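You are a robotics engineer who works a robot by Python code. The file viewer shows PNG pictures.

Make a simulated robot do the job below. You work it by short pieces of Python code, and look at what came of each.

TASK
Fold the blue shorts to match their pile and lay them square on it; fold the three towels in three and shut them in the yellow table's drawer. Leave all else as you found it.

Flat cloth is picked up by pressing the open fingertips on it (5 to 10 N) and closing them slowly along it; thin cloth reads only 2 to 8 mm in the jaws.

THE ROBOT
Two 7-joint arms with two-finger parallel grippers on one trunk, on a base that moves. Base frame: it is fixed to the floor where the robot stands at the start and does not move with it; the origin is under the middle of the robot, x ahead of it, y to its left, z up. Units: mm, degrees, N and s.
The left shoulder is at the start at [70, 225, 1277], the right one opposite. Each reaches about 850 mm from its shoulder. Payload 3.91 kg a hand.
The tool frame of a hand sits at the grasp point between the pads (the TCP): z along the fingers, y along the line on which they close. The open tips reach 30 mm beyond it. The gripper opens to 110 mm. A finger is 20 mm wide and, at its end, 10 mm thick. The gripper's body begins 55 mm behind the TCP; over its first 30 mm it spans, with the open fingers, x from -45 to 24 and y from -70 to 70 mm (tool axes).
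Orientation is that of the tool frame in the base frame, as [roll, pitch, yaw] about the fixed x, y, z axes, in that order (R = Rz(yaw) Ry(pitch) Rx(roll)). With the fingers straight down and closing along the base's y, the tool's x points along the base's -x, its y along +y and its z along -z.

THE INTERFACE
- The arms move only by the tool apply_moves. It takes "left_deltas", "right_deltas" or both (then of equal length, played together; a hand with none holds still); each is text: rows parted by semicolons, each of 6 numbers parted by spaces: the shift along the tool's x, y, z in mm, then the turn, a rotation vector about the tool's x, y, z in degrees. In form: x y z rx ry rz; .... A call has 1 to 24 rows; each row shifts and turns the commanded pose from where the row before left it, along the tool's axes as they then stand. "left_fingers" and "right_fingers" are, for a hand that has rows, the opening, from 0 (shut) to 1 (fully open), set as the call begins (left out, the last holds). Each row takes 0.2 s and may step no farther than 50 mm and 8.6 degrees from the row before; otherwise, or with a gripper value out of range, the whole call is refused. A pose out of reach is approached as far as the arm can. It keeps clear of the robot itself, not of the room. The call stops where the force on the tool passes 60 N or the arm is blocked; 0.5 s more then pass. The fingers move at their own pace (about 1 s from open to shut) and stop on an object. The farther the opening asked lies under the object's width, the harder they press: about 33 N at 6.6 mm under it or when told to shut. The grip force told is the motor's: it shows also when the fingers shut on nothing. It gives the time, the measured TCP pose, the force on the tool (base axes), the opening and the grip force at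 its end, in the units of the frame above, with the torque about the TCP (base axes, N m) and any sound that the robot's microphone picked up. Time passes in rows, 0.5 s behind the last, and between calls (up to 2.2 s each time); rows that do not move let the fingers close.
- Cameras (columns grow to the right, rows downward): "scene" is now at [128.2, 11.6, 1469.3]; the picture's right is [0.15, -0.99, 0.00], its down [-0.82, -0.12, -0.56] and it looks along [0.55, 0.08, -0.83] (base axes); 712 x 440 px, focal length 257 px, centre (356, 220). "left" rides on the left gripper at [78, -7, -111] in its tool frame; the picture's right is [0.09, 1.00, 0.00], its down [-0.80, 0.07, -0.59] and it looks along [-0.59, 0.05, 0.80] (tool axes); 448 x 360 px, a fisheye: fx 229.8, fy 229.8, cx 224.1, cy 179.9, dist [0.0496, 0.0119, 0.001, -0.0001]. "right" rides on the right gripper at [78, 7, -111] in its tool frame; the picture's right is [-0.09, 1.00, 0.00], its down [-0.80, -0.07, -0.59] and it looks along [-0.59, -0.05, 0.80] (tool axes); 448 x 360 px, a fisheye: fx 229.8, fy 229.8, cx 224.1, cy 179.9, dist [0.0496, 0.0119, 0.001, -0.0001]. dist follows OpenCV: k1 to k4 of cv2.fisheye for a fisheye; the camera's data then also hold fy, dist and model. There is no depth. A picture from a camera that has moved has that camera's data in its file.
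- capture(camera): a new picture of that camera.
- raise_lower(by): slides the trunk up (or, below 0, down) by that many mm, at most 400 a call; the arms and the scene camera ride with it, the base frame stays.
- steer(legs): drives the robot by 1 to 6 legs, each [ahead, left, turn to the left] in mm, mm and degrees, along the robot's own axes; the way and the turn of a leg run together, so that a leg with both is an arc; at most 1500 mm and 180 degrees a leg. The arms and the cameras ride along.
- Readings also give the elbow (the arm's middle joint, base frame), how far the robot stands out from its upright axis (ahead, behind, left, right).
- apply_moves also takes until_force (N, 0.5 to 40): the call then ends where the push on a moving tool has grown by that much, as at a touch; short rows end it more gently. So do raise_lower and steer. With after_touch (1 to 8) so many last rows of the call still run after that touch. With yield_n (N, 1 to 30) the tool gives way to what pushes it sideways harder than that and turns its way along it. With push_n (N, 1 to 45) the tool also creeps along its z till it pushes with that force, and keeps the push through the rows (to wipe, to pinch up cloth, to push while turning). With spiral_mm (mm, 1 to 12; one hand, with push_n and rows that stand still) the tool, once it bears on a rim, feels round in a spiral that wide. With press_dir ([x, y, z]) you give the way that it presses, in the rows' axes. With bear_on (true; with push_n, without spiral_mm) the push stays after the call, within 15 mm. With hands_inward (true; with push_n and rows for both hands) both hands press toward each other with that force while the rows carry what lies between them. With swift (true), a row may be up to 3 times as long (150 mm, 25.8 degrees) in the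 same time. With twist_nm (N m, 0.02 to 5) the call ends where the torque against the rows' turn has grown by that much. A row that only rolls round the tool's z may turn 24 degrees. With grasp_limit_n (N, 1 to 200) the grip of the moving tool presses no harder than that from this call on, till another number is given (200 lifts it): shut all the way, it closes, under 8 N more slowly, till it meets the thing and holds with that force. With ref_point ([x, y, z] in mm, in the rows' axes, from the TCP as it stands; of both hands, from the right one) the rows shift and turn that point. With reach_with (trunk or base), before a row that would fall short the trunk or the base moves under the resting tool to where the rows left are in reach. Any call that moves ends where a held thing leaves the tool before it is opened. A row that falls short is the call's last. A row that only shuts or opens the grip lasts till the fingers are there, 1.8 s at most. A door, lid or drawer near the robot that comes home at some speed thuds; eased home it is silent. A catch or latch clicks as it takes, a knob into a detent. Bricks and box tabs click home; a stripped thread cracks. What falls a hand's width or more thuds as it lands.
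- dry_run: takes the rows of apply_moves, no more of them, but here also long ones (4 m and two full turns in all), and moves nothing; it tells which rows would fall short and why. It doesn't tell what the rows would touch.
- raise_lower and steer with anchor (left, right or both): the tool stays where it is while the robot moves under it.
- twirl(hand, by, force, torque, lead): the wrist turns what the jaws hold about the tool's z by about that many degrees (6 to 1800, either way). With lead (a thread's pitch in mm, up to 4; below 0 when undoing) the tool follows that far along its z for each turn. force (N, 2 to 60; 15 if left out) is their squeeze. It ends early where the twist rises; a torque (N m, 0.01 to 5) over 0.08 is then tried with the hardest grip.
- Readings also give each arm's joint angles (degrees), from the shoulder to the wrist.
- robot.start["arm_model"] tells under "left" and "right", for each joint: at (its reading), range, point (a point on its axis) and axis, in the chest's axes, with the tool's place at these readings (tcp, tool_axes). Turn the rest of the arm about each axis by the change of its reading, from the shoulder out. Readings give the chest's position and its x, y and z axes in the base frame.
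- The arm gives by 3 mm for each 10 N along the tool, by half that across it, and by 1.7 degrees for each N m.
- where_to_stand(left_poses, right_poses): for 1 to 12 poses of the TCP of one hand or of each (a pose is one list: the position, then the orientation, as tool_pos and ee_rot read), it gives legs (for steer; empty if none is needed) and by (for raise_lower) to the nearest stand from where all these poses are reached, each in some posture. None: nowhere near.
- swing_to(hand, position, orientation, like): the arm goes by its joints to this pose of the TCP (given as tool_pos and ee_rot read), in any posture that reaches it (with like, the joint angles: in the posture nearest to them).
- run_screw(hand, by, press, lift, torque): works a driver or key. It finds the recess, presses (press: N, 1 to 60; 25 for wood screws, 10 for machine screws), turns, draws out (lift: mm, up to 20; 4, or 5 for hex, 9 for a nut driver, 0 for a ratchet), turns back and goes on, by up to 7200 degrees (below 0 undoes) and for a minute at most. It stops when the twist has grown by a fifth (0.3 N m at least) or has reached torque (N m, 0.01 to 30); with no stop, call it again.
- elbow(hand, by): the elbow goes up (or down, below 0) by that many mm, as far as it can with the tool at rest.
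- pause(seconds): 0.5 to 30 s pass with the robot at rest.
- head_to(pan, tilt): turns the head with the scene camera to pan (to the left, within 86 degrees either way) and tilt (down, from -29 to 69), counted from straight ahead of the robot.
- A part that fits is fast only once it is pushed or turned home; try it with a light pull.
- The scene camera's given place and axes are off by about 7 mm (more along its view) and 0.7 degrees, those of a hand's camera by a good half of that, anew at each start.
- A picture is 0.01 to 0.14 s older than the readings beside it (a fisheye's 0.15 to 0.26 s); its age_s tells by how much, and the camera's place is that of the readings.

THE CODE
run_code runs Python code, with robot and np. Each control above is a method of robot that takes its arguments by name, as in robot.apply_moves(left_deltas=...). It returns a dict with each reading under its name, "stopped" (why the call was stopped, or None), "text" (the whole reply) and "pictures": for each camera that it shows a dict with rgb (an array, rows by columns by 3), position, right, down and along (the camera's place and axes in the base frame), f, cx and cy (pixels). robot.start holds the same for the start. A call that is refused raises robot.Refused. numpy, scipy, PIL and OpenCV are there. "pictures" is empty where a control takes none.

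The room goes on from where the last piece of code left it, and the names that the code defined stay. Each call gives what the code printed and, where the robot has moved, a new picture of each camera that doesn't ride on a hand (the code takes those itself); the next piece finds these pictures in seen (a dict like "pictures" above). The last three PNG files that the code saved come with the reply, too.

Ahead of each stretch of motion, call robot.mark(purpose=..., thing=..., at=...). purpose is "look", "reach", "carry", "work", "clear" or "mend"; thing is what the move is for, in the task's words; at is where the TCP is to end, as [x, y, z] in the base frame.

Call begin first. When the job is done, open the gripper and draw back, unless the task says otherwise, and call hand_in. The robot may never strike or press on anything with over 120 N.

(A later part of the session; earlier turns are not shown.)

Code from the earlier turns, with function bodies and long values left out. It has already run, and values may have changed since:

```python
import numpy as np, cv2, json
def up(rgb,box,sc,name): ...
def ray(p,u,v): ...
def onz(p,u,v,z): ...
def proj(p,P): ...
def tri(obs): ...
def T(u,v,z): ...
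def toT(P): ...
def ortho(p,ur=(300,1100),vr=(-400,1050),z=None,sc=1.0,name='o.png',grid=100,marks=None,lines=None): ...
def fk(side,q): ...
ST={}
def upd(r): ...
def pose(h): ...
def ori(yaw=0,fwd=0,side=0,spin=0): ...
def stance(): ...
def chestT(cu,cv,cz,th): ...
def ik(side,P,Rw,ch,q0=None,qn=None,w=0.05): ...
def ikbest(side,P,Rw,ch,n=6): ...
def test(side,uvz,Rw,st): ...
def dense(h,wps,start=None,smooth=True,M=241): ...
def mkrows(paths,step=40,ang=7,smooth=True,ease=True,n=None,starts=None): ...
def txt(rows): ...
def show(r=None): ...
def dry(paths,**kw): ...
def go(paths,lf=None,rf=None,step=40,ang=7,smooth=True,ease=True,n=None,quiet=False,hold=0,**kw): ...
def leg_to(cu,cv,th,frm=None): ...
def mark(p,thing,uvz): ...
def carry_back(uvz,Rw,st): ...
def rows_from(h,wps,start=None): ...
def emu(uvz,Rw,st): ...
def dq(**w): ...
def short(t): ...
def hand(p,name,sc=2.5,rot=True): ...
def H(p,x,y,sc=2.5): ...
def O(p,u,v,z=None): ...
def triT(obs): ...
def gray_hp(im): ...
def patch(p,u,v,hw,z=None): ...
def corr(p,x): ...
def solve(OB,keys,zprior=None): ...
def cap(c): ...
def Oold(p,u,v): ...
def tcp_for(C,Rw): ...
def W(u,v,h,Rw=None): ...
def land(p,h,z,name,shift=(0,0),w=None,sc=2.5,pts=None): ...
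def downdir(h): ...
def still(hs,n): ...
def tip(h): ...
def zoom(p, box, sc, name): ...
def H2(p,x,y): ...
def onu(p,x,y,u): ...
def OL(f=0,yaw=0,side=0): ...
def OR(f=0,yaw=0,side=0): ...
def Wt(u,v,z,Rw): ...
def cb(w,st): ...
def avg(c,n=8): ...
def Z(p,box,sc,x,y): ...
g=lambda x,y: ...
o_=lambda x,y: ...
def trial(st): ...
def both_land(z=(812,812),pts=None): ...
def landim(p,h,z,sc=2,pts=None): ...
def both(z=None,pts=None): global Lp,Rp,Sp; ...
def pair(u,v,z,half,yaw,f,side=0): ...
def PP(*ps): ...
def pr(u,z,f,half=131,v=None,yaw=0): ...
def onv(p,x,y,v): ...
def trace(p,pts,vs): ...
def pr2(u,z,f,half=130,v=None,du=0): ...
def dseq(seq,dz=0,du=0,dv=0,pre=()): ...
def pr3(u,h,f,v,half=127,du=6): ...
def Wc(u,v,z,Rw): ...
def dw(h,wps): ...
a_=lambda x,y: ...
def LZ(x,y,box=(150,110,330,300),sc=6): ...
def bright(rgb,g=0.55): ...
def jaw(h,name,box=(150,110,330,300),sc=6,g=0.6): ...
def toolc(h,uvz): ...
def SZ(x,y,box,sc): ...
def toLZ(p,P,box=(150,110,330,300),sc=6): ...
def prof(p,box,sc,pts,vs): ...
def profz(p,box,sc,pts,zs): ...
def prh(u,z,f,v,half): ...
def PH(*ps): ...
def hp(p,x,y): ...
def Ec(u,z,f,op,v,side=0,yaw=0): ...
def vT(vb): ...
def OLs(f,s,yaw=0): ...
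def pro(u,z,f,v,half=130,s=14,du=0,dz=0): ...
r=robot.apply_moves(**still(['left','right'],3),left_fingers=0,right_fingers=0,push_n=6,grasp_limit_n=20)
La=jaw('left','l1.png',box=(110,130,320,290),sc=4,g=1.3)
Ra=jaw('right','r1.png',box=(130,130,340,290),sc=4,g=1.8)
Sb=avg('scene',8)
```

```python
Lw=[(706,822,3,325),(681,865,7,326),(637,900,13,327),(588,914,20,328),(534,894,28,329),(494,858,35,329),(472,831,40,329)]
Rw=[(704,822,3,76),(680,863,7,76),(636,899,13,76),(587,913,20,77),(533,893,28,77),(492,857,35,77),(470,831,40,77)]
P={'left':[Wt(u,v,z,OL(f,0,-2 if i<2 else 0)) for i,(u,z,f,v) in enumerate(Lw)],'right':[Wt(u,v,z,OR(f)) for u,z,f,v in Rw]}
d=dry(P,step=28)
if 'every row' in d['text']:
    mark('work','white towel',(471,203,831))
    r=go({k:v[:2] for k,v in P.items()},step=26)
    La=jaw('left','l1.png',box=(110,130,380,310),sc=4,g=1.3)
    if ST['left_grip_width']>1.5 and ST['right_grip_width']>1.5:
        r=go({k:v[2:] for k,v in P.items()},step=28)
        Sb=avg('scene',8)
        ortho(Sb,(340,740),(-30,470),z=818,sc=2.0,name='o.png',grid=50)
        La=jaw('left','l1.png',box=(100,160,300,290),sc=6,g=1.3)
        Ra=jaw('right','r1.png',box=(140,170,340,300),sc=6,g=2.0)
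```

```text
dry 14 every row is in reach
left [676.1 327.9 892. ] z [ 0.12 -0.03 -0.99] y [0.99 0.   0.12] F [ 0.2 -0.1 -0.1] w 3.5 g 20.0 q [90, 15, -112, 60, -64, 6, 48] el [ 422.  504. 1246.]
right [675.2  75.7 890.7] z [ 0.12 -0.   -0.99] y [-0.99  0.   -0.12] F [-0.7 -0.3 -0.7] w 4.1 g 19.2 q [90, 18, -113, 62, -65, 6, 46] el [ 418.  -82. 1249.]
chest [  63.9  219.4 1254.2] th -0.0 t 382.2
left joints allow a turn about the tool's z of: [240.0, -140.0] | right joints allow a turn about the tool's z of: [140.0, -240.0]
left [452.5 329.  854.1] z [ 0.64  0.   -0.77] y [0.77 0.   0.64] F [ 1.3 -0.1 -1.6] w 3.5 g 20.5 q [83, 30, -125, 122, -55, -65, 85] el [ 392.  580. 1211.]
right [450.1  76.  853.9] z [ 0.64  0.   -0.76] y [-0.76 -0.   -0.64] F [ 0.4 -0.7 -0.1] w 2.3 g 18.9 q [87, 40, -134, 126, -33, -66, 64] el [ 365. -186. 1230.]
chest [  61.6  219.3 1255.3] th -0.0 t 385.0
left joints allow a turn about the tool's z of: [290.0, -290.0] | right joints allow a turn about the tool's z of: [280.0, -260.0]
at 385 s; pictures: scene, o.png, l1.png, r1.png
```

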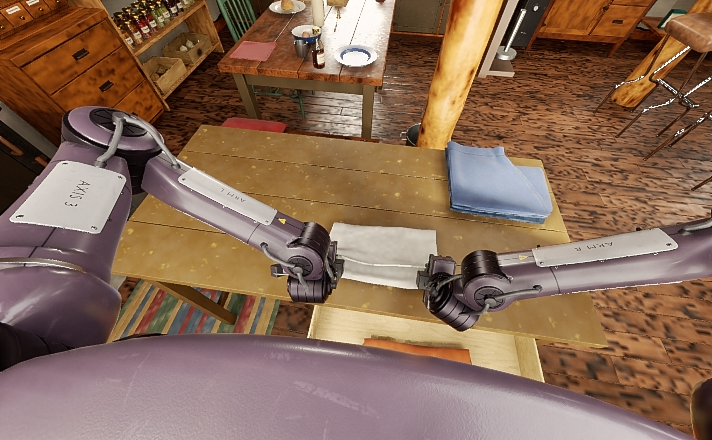

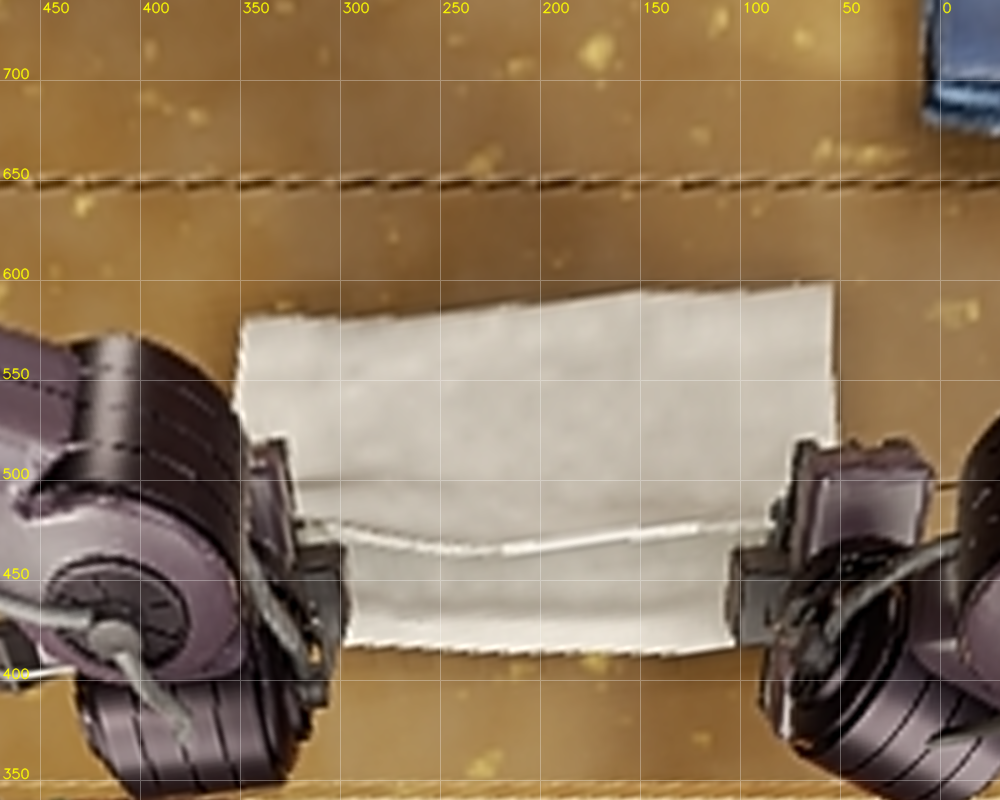

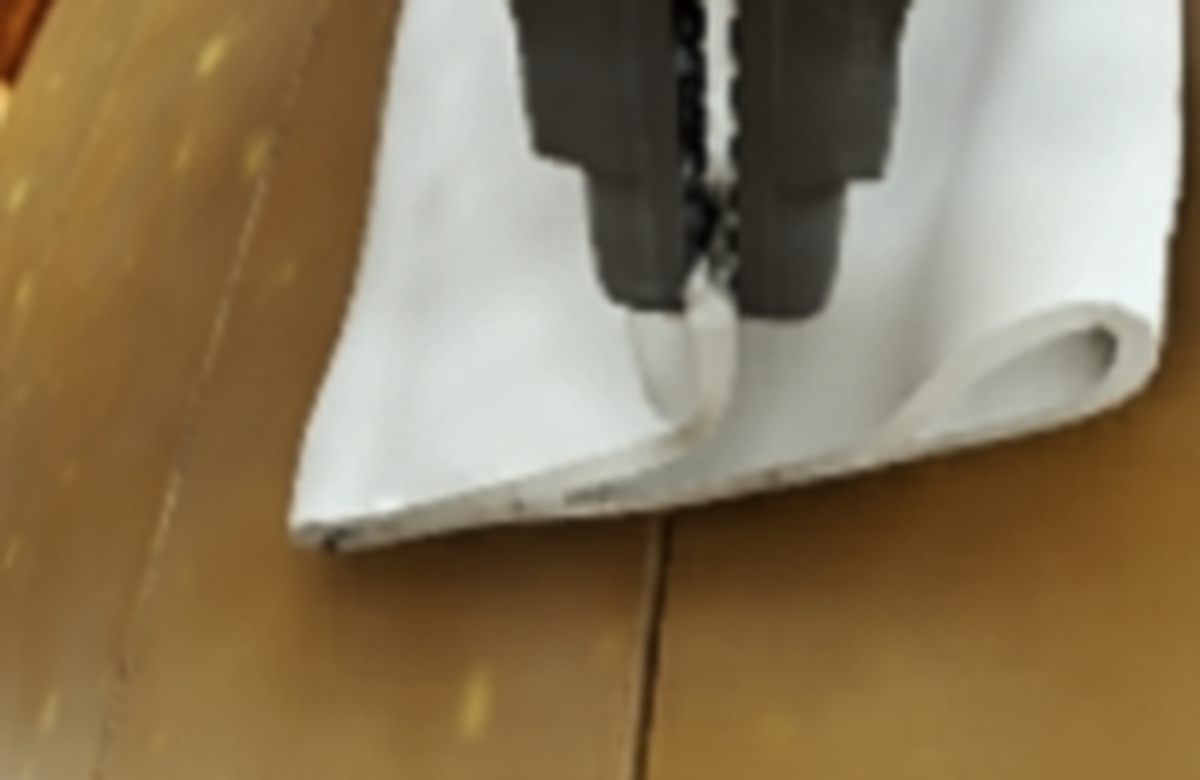

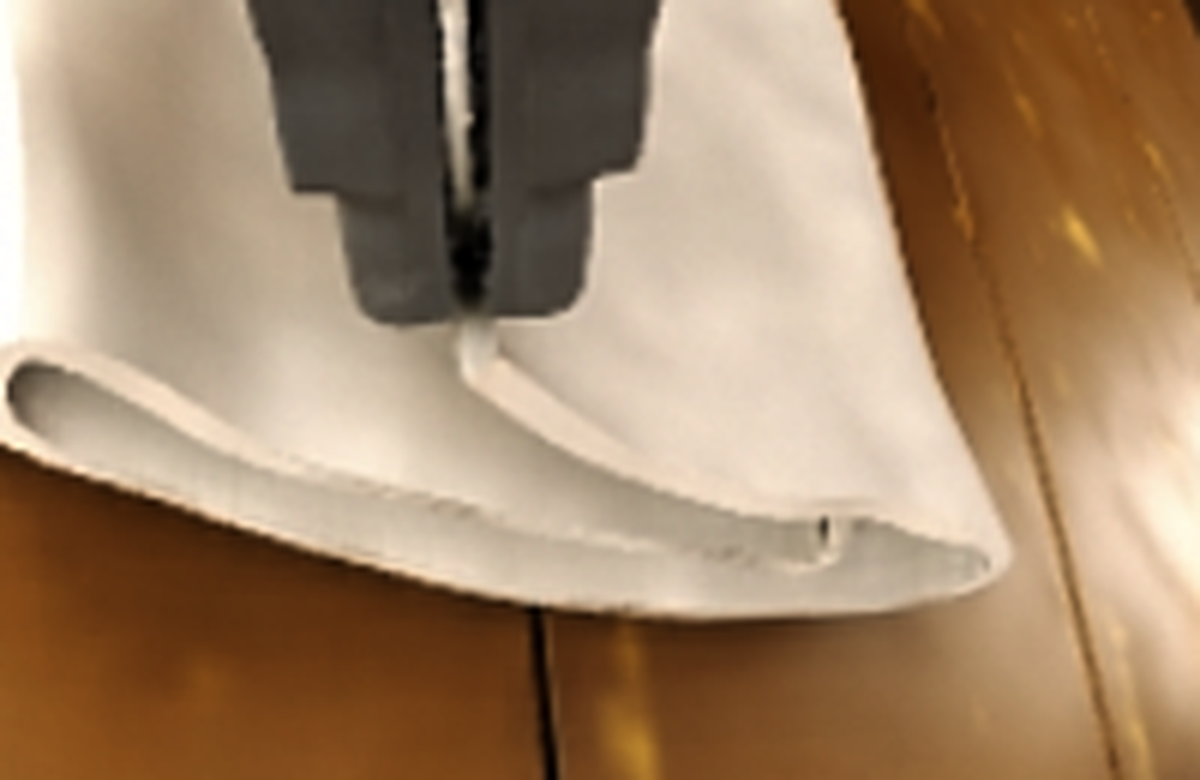

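```python
r=go({'right':[Wt(455,77,833,OR(41)),Wt(442,78,835,OR(42))]},n=4)
Sb=avg('scene',8)
ortho(Sb,(340,740),(-30,470),z=818,sc=2.0,name='o.png',grid=50)
Ra=jaw('right','r1.png',box=(150,170,370,300),sc=6,g=2.0)
prof(La,(100,160,300,290),6,dict(far=(292,530),kink=(700,435),nose=(1160,350),hem=(712,290)),(346,351,356))
```

```text
left [452.5 329.1 854.2] z [ 0.64  0.01 -0.77] y [0.77 0.   0.64] F [ 1.4  0.1 -1.3] w 3.5 g 20.5 q [83, 30, -125, 122, -55, -65, 85] el [ 392.  580. 1211.]
right [421.8  77.9 857.6] z [ 0.67  0.   -0.74] y [-0.74 -0.   -0.67] F [ 0.5 -0.3 -1.4] w 2.3 g 19.4 q [86, 38, -137, 130, -30, -72, 64] el [ 369. -181. 1226.]
chest [  61.4  219.5 1255.3] th -0.0 t 386.2
right joints allow a turn about the tool's z of: [280.0, -290.0]
far        [(572, 822), (557, 830), (542, 839)]
kink       [(481, 823), (473, 831), (465, 840)]
nose       [(425, 815), (421, 824), (417, 833)]
hem        [(456, 849), (450, 856), (444, 863)]
at 386 s; pictures: scene, o.png, r1.png
```

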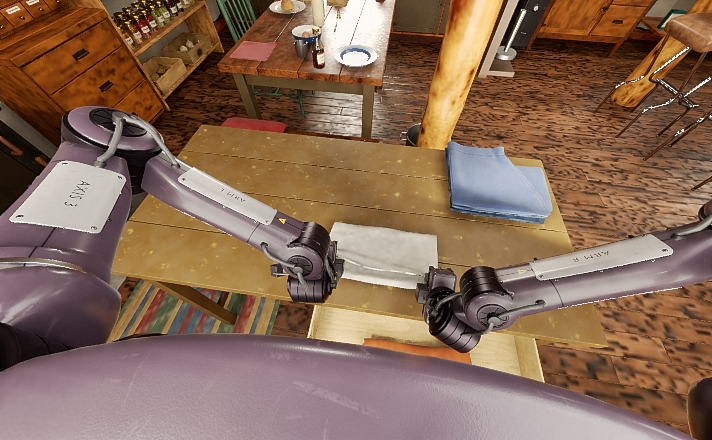

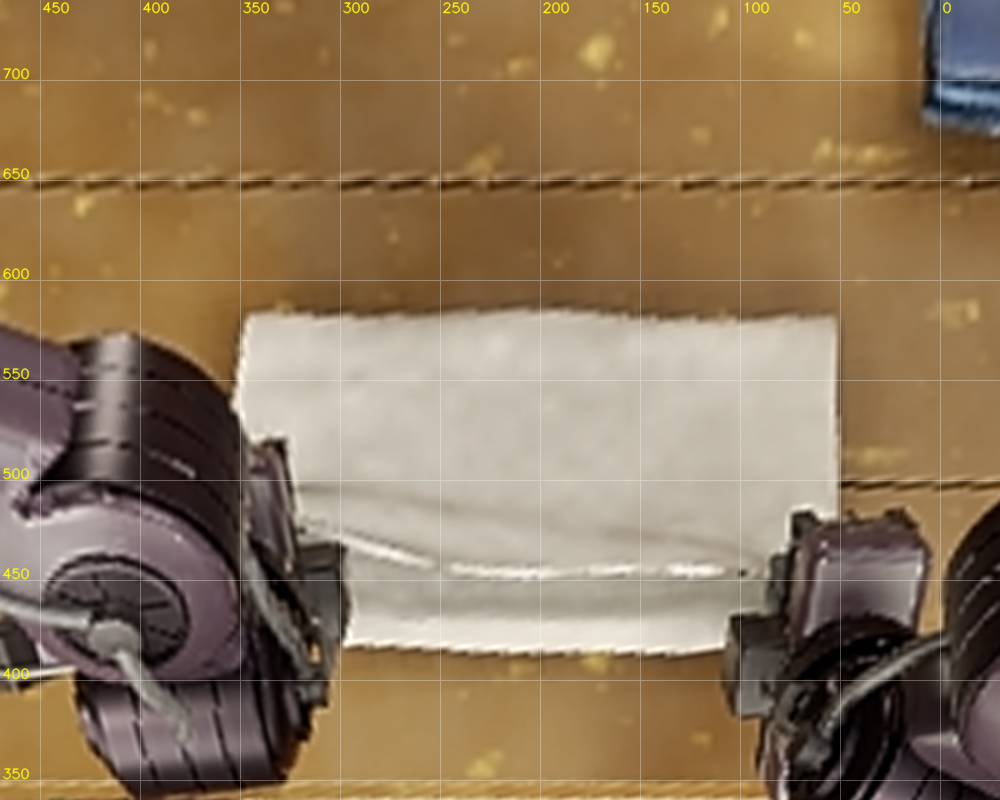

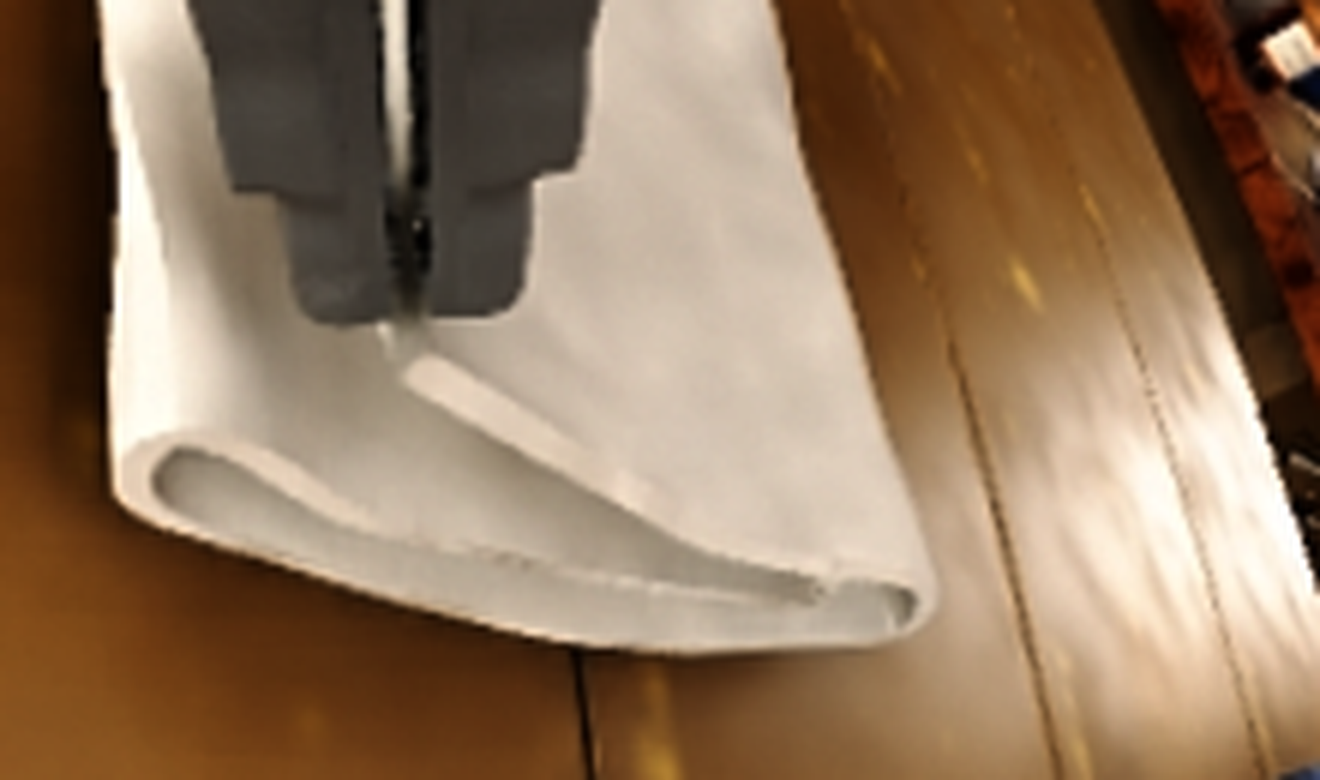

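```python
P={'left':[Wt(448,329,829,OL(23)),Wt(424,329,831,OL(12))],
   'right':[Wt(433,78,836,OR(26)),Wt(425,79,835,OR(12))]}
d=dry(P,step=26)
if 'every row' in d['text']:
    r=go(P,lf=28/110,rf=28/110,n=5)
    Sb=avg('scene',8)
    ortho(Sb,(340,740),(-30,470),z=820,sc=2.0,name='o.png',grid=50)
    La=jaw('left','l1.png',box=(60,130,300,290),sc=5,g=1.4)
    Ra=jaw('right','r1.png',box=(150,140,390,300),sc=5,g=2.0)
```

```text
dry 6 every row is in reach
left [418.5 328.8 859.3] z [ 0.21  0.   -0.98] y [ 0.98 -0.    0.21] F [-0.5  0.3 -0.4] w 28.5 g 0.1 q [86, 34, -116, 121, -66, -29, 84] el [ 386.  596. 1229.]
right [419.4  78.8 864.4] z [ 0.21  0.   -0.98] y [-0.98  0.   -0.21] F [-0.4 -0.8 -0.9] w 28.3 g 0.1 q [77, 44, -105, 123, -71, -33, 76] el [ 348. -201. 1199.]
chest [  61.6  219.3 1254.7] th -0.0 t 388.2
left joints allow a turn about the tool's z of: [270.0, -90.0] | right joints allow a turn about the tool's z of: [100.0, -260.0]
at 388 s; pictures: scene, o.png, l1.png, r1.png
```

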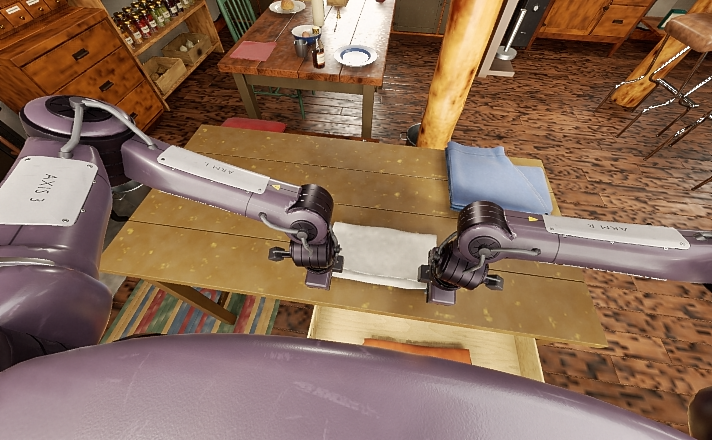

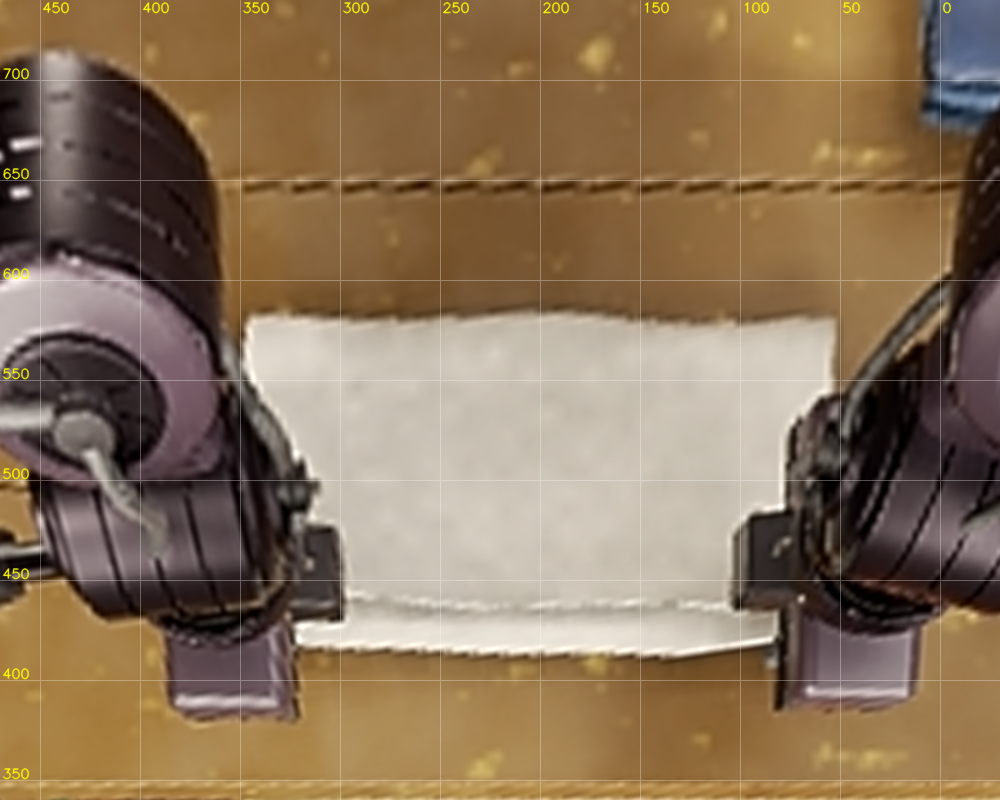

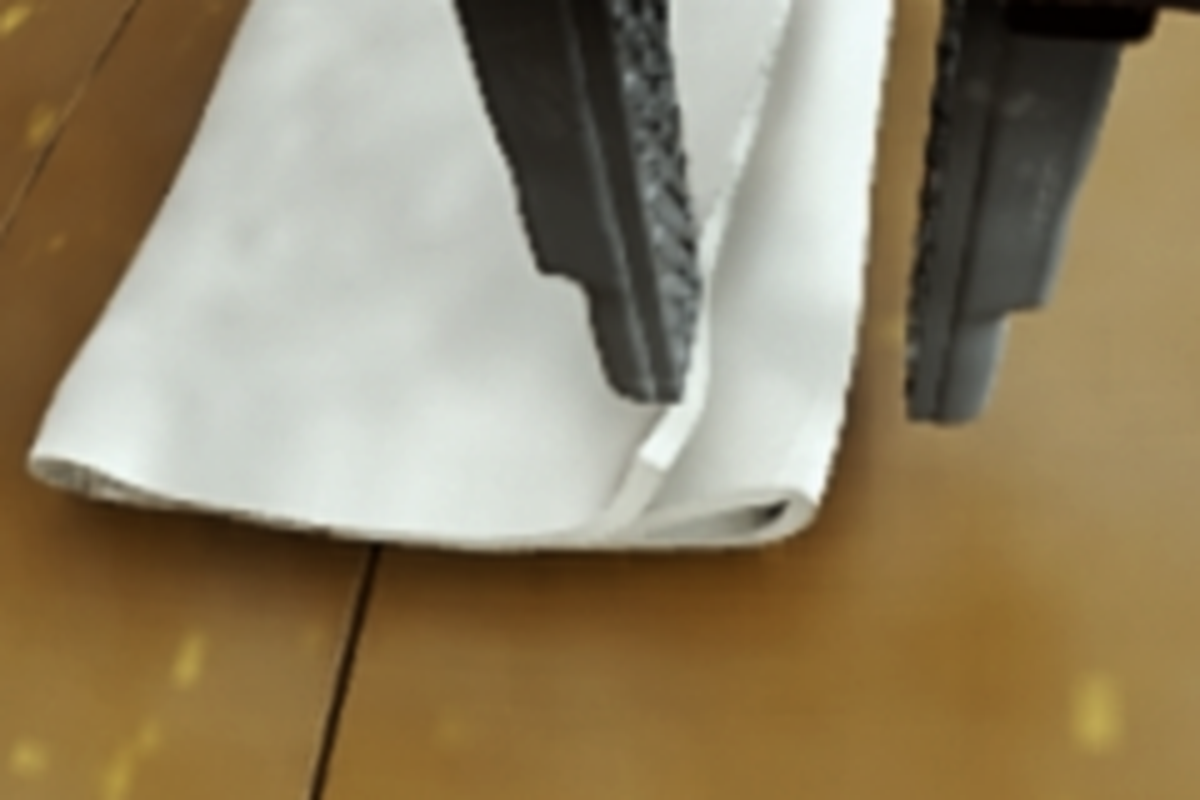

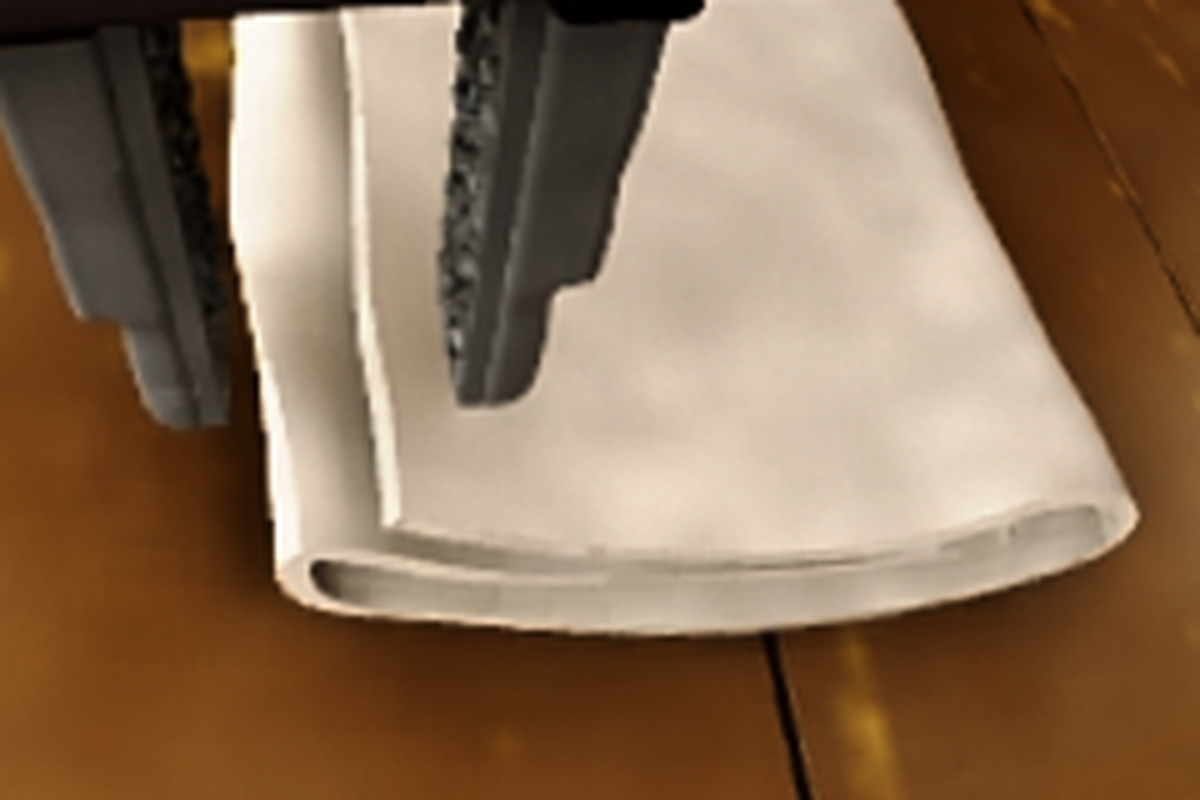

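```python
print(stance(), toT(tip('left')), toT(tip('right')))
p=avg('scene',3)
from PIL import Image
Image.fromarray(p['rgb'].astype(np.uint8)).resize((1424,880),Image.LANCZOS).save('s.png')
both()
```

```text
(array([  61.62571287,  219.33734637, 1254.7       ]), np.float64(-0.015535117530968152)) [464.89862593 269.1629404  829.96654757] [432.38690091  21.39831007 835.06668161]
at 388 s; pictures: s.png, h.png
```

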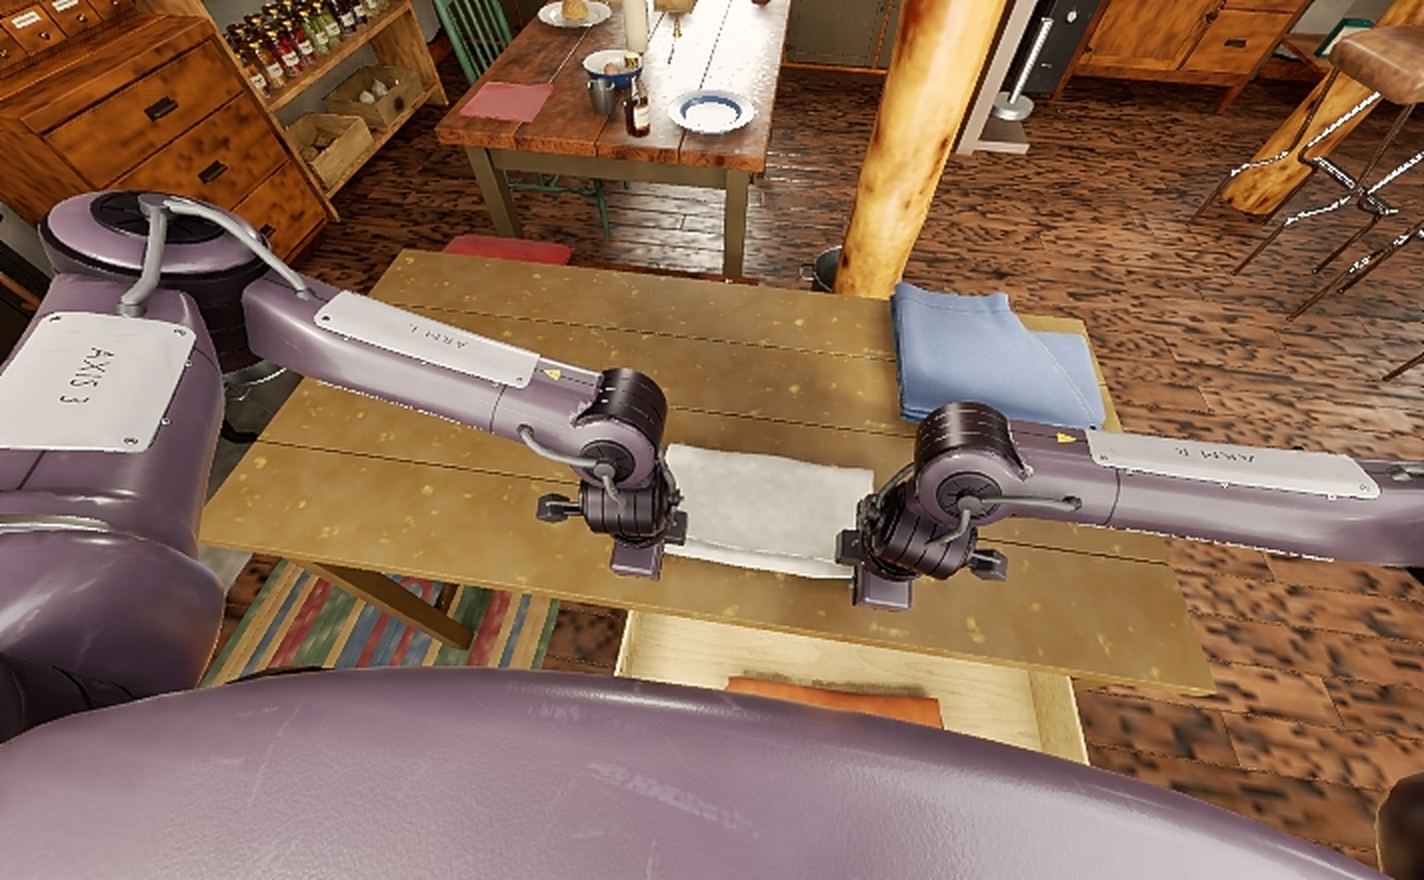

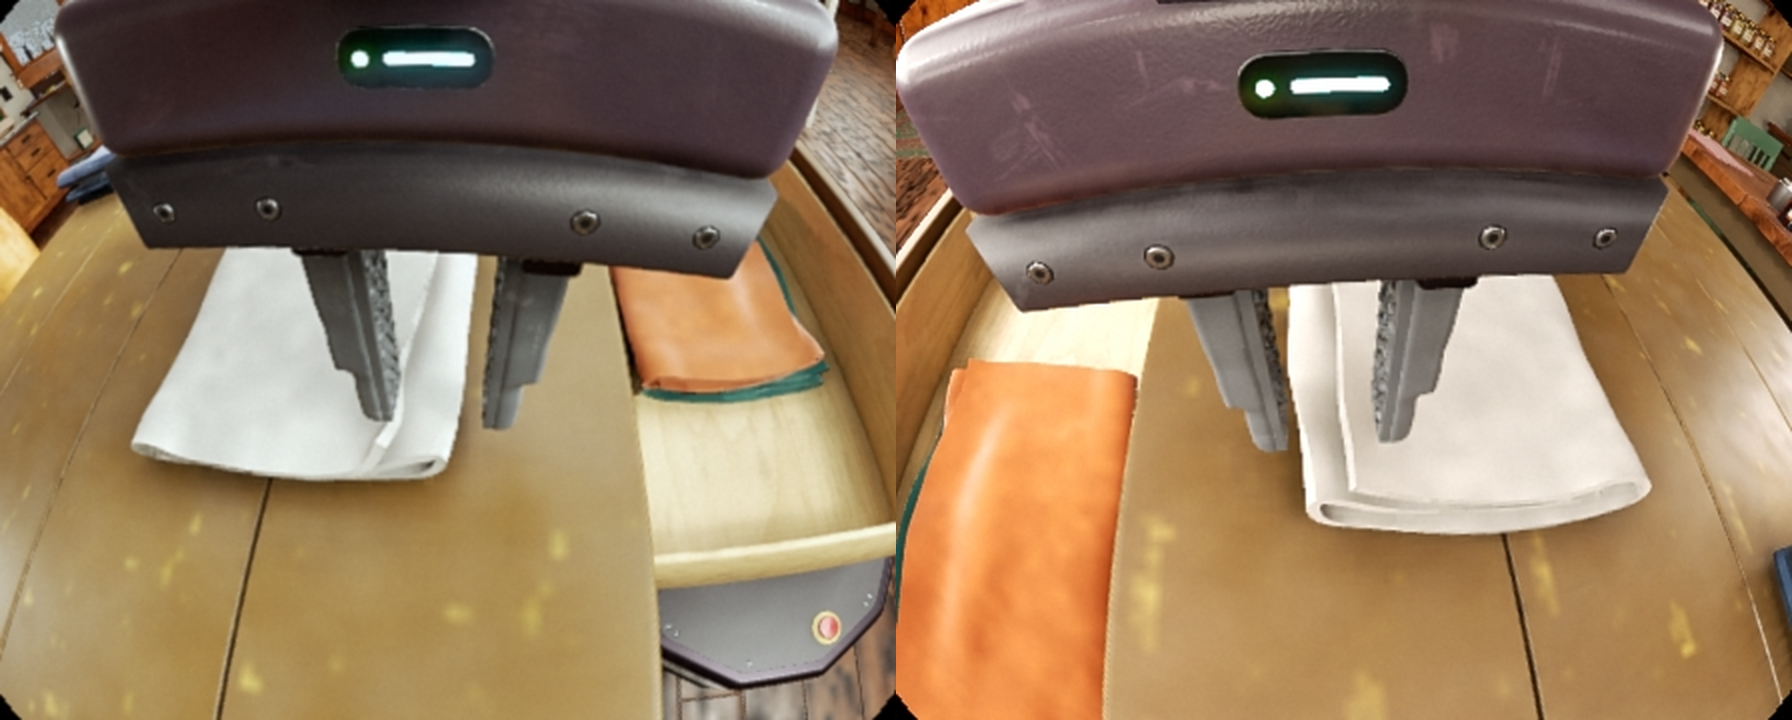

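```python
print(tip('left'),tip('right'))
La=jaw('left','l.png',(60,130,300,290),5); Ra=jaw('right','r.png',(150,140,390,300),5)
PIN={'left':[Wt(433,328,843,OL(9)),Wt(445,326,834,OL(7)),Wt(446,326,808,OL(6))],
     'right':[Wt(431,79,844,OR(9)),Wt(441,78,834,OR(7)),Wt(442,78,808,OR(6))]}
d=dry(PIN,n=7)
```

```text
[424.8148316  328.80355797 829.96654757] [425.6624555   78.91637175 835.06668161]
dry 7 every row is in reach
at 388 s; pictures: scene, l.png, r.png
```

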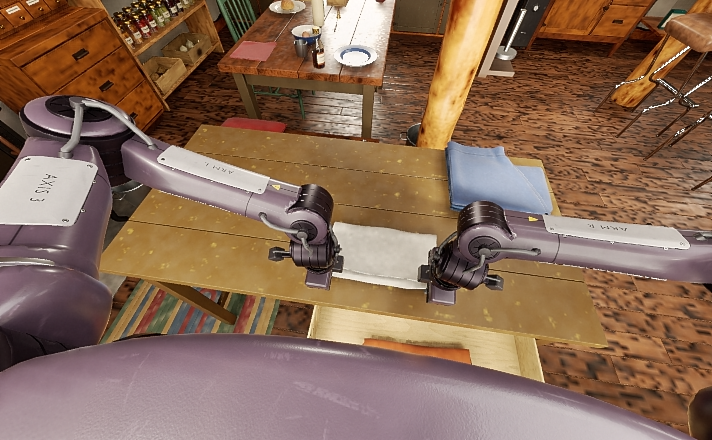

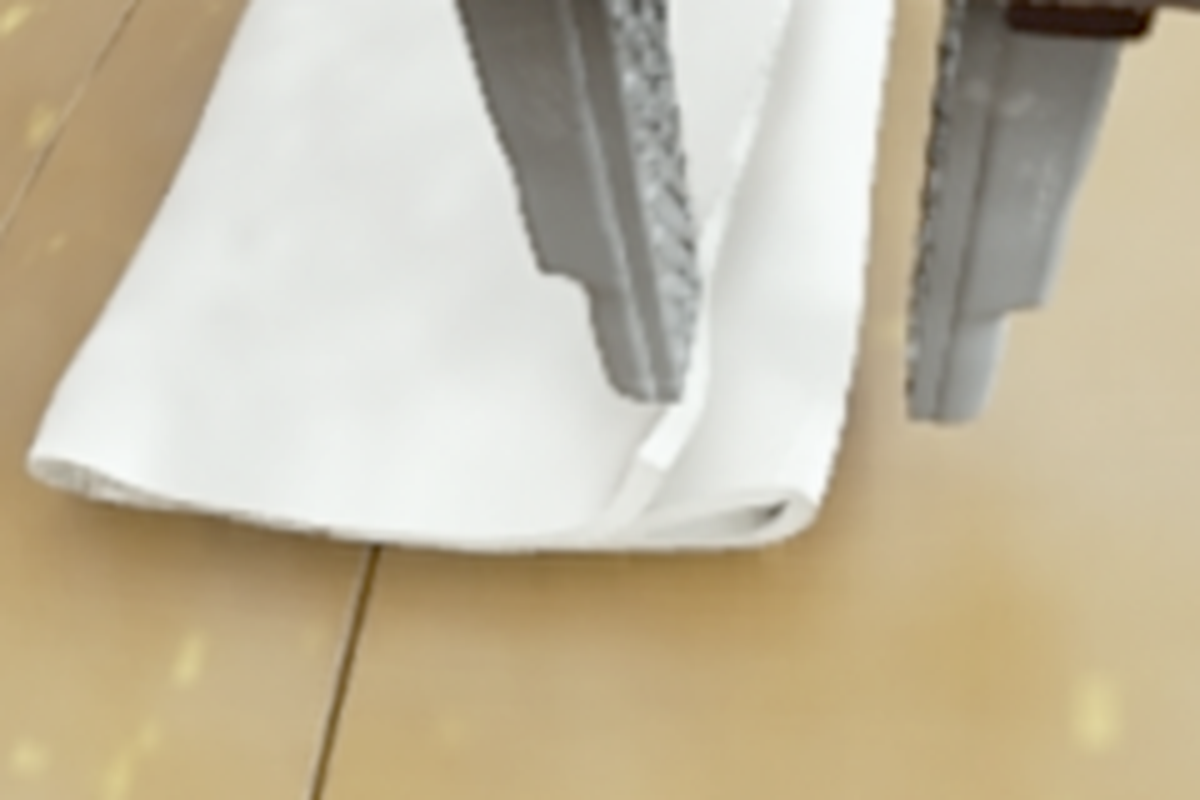

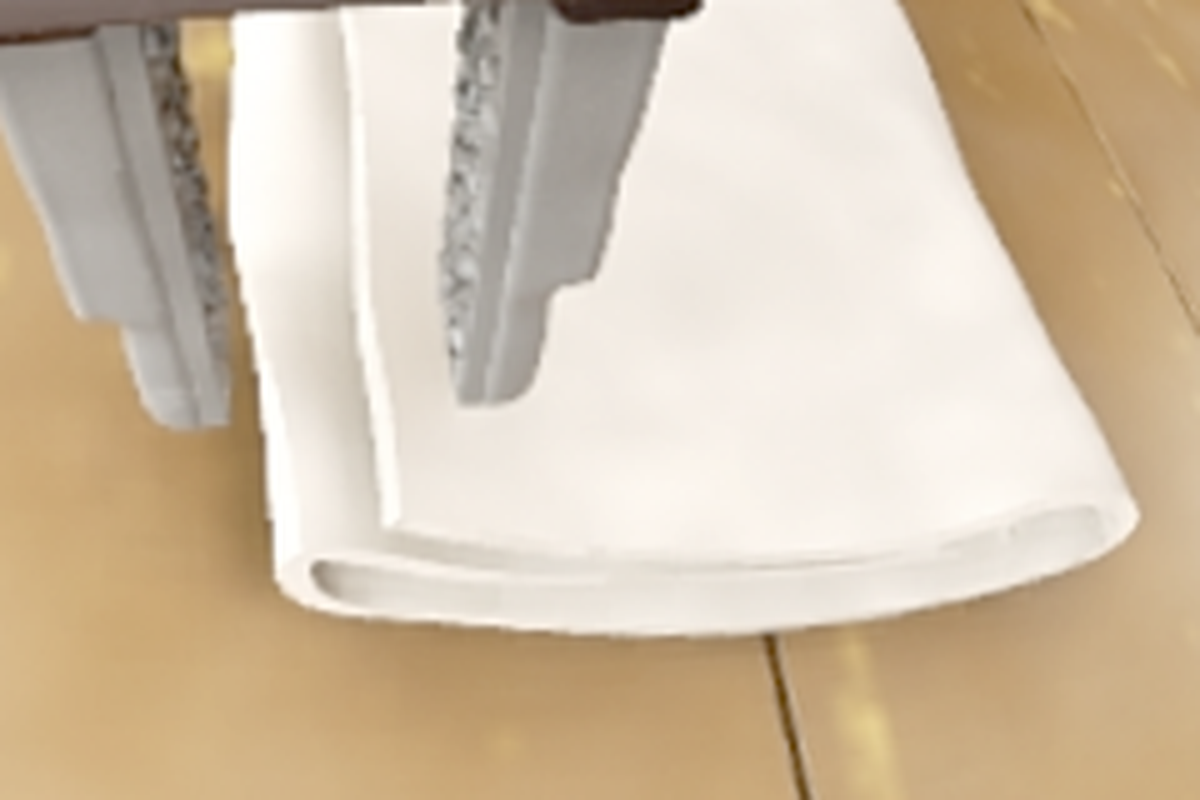

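```python
mark('reach','folded white towel',(444,202,838))
r=go(PIN,lf=58/110,rf=58/110,n=7)
print(tip('left'),tip('right'))
La=jaw('left','l.png',(60,130,330,300),4); Ra=jaw('right','r.png',(120,140,390,310),4)
```

```text
left [442.7 325.8 838.5] z [ 0.11 -0.   -0.99] y [0.99 0.   0.11] F [1.5 1.8 1.8] w 58.4 g 0.5 q [84, 32, -114, 111, -64, -21, 77] el [ 388.  588. 1219.]
right [438.5  78.  838. ] z [ 0.11 -0.   -0.99] y [-0.99 -0.   -0.11] F [-0.1 -0.8  3.4] w 58.4 g 0.4 q [75, 42, -104, 113, -70, -26, 69] el [ 355. -191. 1189.]
chest [  61.5  219.3 1254.9] th -0.0 t 390.0
left joints allow a turn about the tool's z of: [260.0, -100.0] | right joints allow a turn about the tool's z of: [110.0, -250.0]
[445.93579097 325.77231589 808.66990711] [441.71760958  77.86574551 808.17004341]
at 390 s; pictures: scene, l.png, r.png
```

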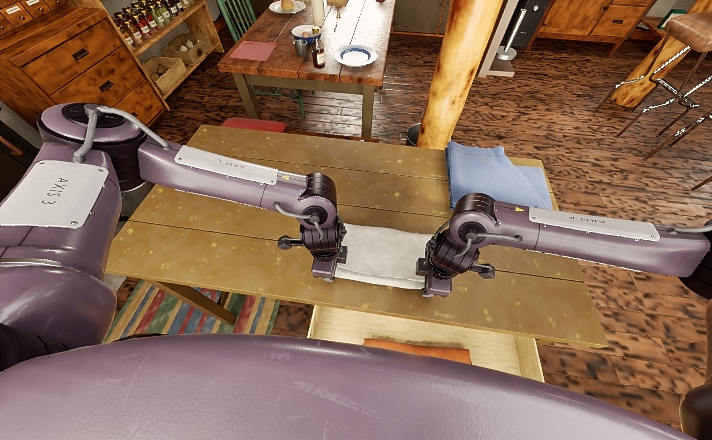

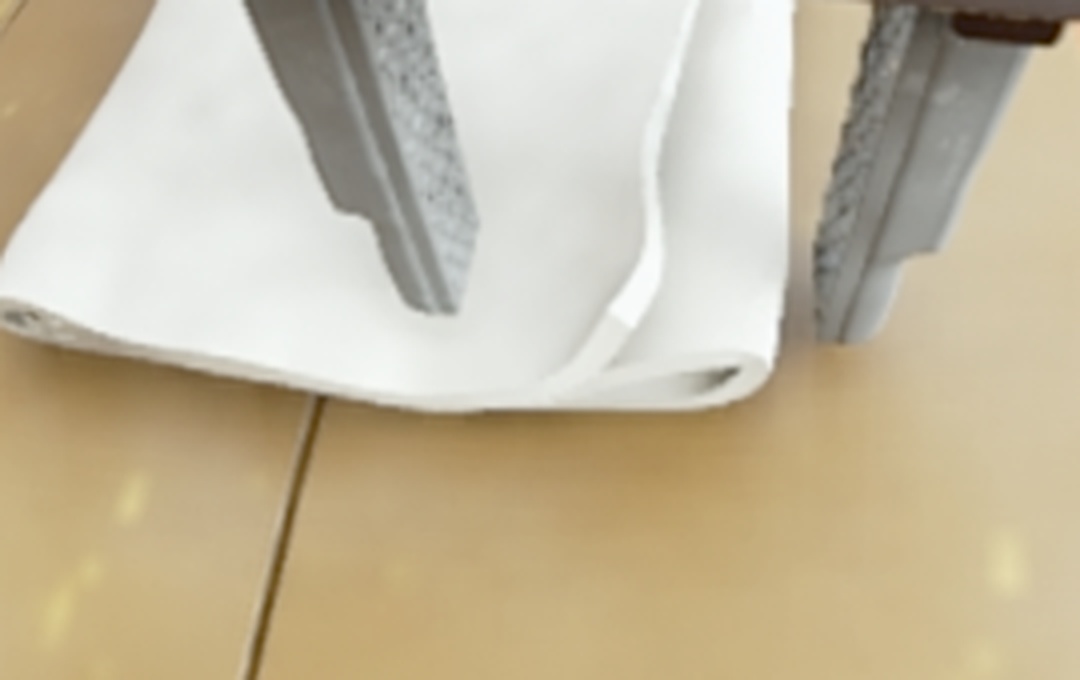

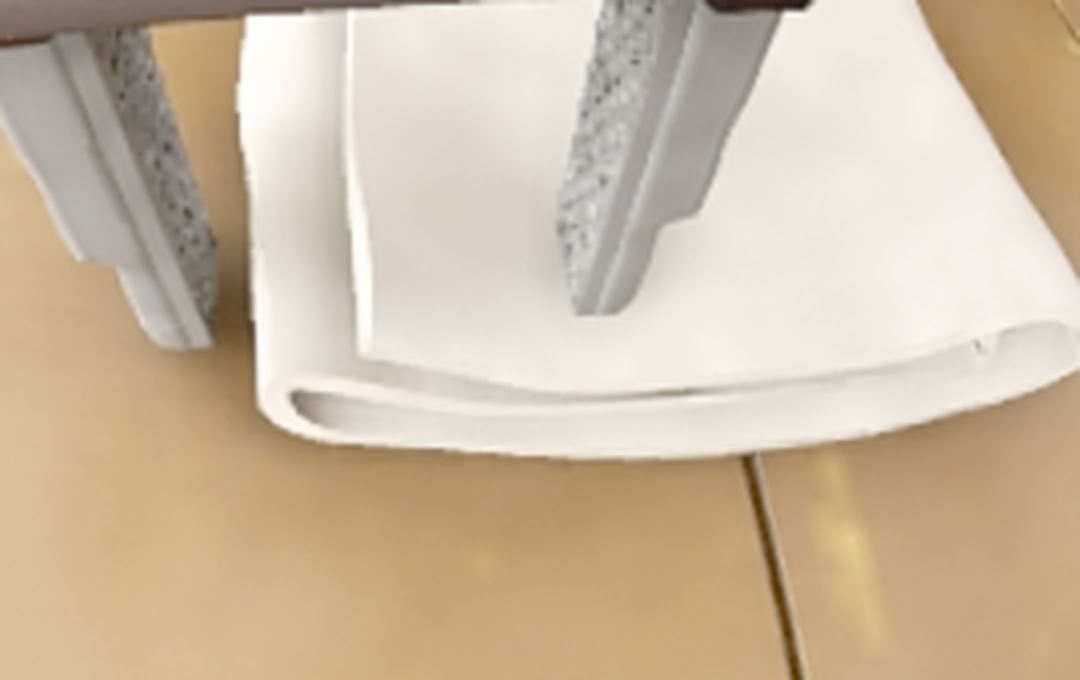

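```python
r=upd(robot.apply_moves(**still(['left','right'],5),push_n=6))
r=upd(robot.apply_moves(**still(['left','right'],3),left_fingers=0,right_fingers=0,push_n=6,grasp_limit_n=30)); show(r)
print(tip('left'),tip('right'))
La=jaw('left','l.png',(60,130,330,300),4); Ra=jaw('right','r.png',(120,140,390,310),4)
```

```text
left [443.3 323.9 839.8] z [ 0.11 -0.01 -0.99] y [ 0.99 -0.    0.11] F [ 2.6 -4.3  6.9] w 13.1 g 27.8 q [84, 32, -114, 111, -64, -21, 76] el [ 388.  589. 1218.]
right [438.6  79.3 839.8] z [ 0.11  0.   -0.99] y [-0.99 -0.   -0.11] F [-0.8  1.   5.9] w 8.5 g 32.6 q [75, 42, -104, 113, -70, -26, 69] el [ 355. -190. 1189.]
chest [  60.7  219.2 1254.8] th -0.0 t 394.4
left joints allow a turn about the tool's z of: [260.0, -100.0] | right joints allow a turn about the tool's z of: [110.0, -250.0]
[446.6432483  323.65612032 809.98809761] [441.84401574  79.27161529 809.97547108]
at 394 s; pictures: scene, l.png, r.png
```

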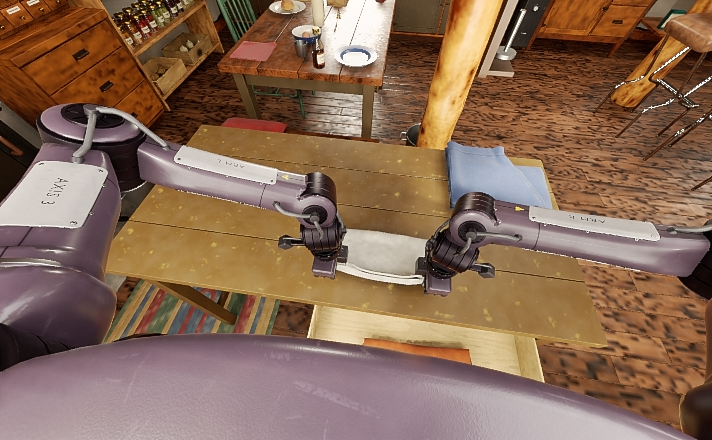

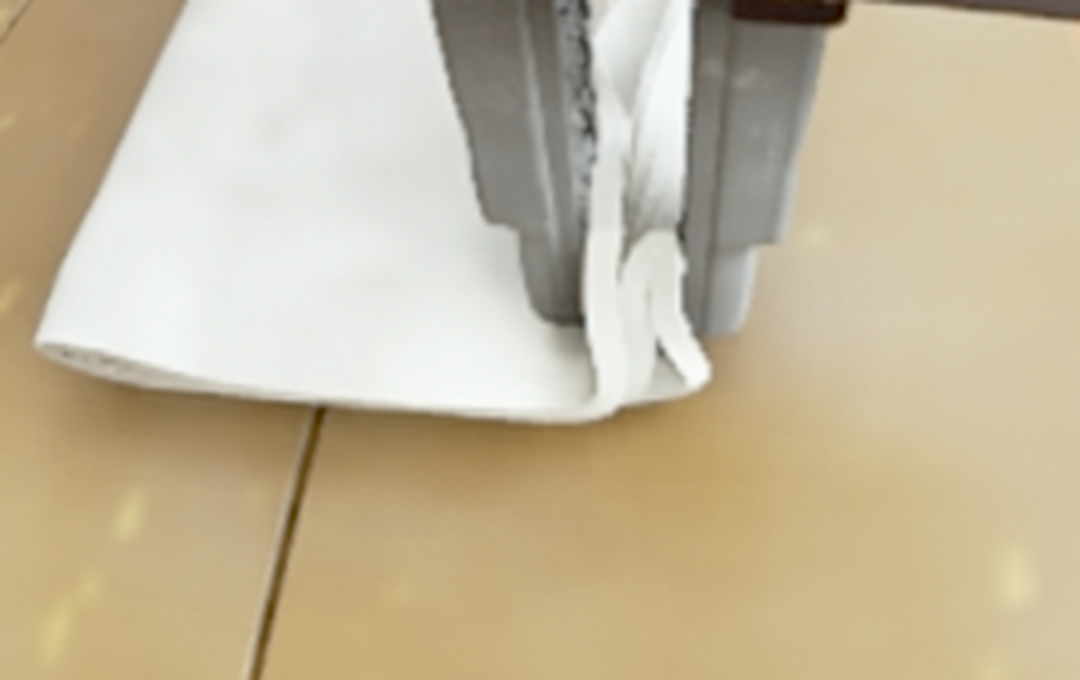

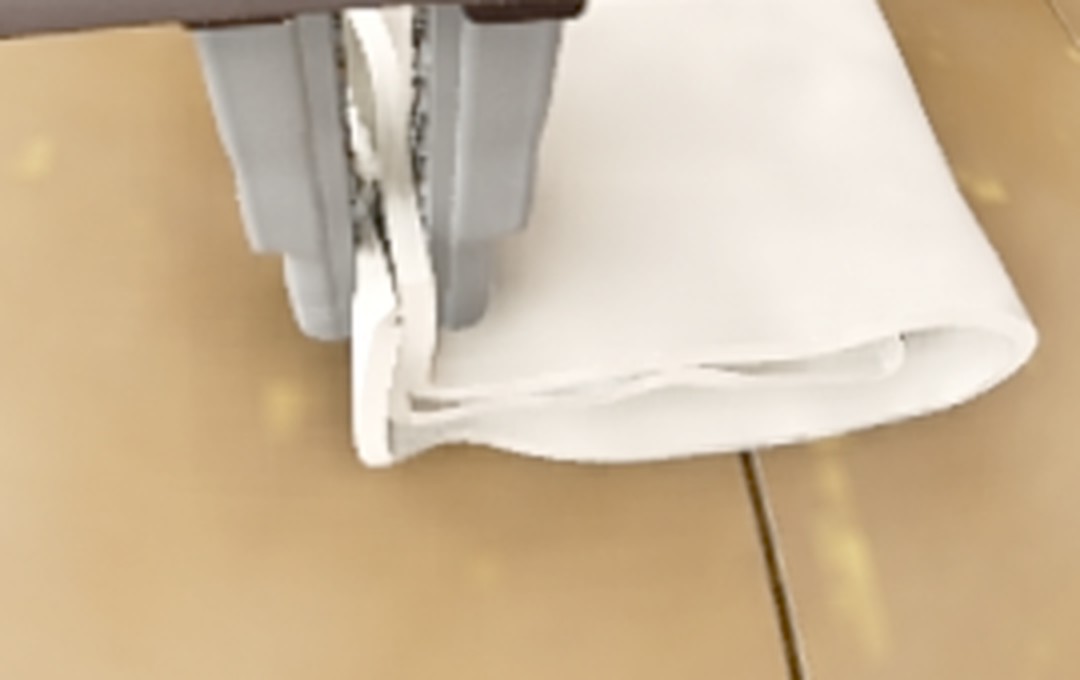

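```python
La=avg('left',10); Ra=avg('right',10)
def zz(p,box,sc,name,lo=90,hi=255):
    a=p['rgb'][::-1,::-1].astype(np.float32)
    a=np.clip((a-lo)/(hi-lo),0,1)**1.6*255
    up(np.ascontiguousarray(a.astype(np.uint8)),box,sc,name)
zz(La,(170,110,270,250),8,'l.png'); zz(Ra,(170,120,270,270),8,'r.png')
p=avg('scene',6); up(p['rgb'],(300,210,470,310),8,'s.png')
```

```text
at 394 s; pictures: l.png, r.png, s.png
```

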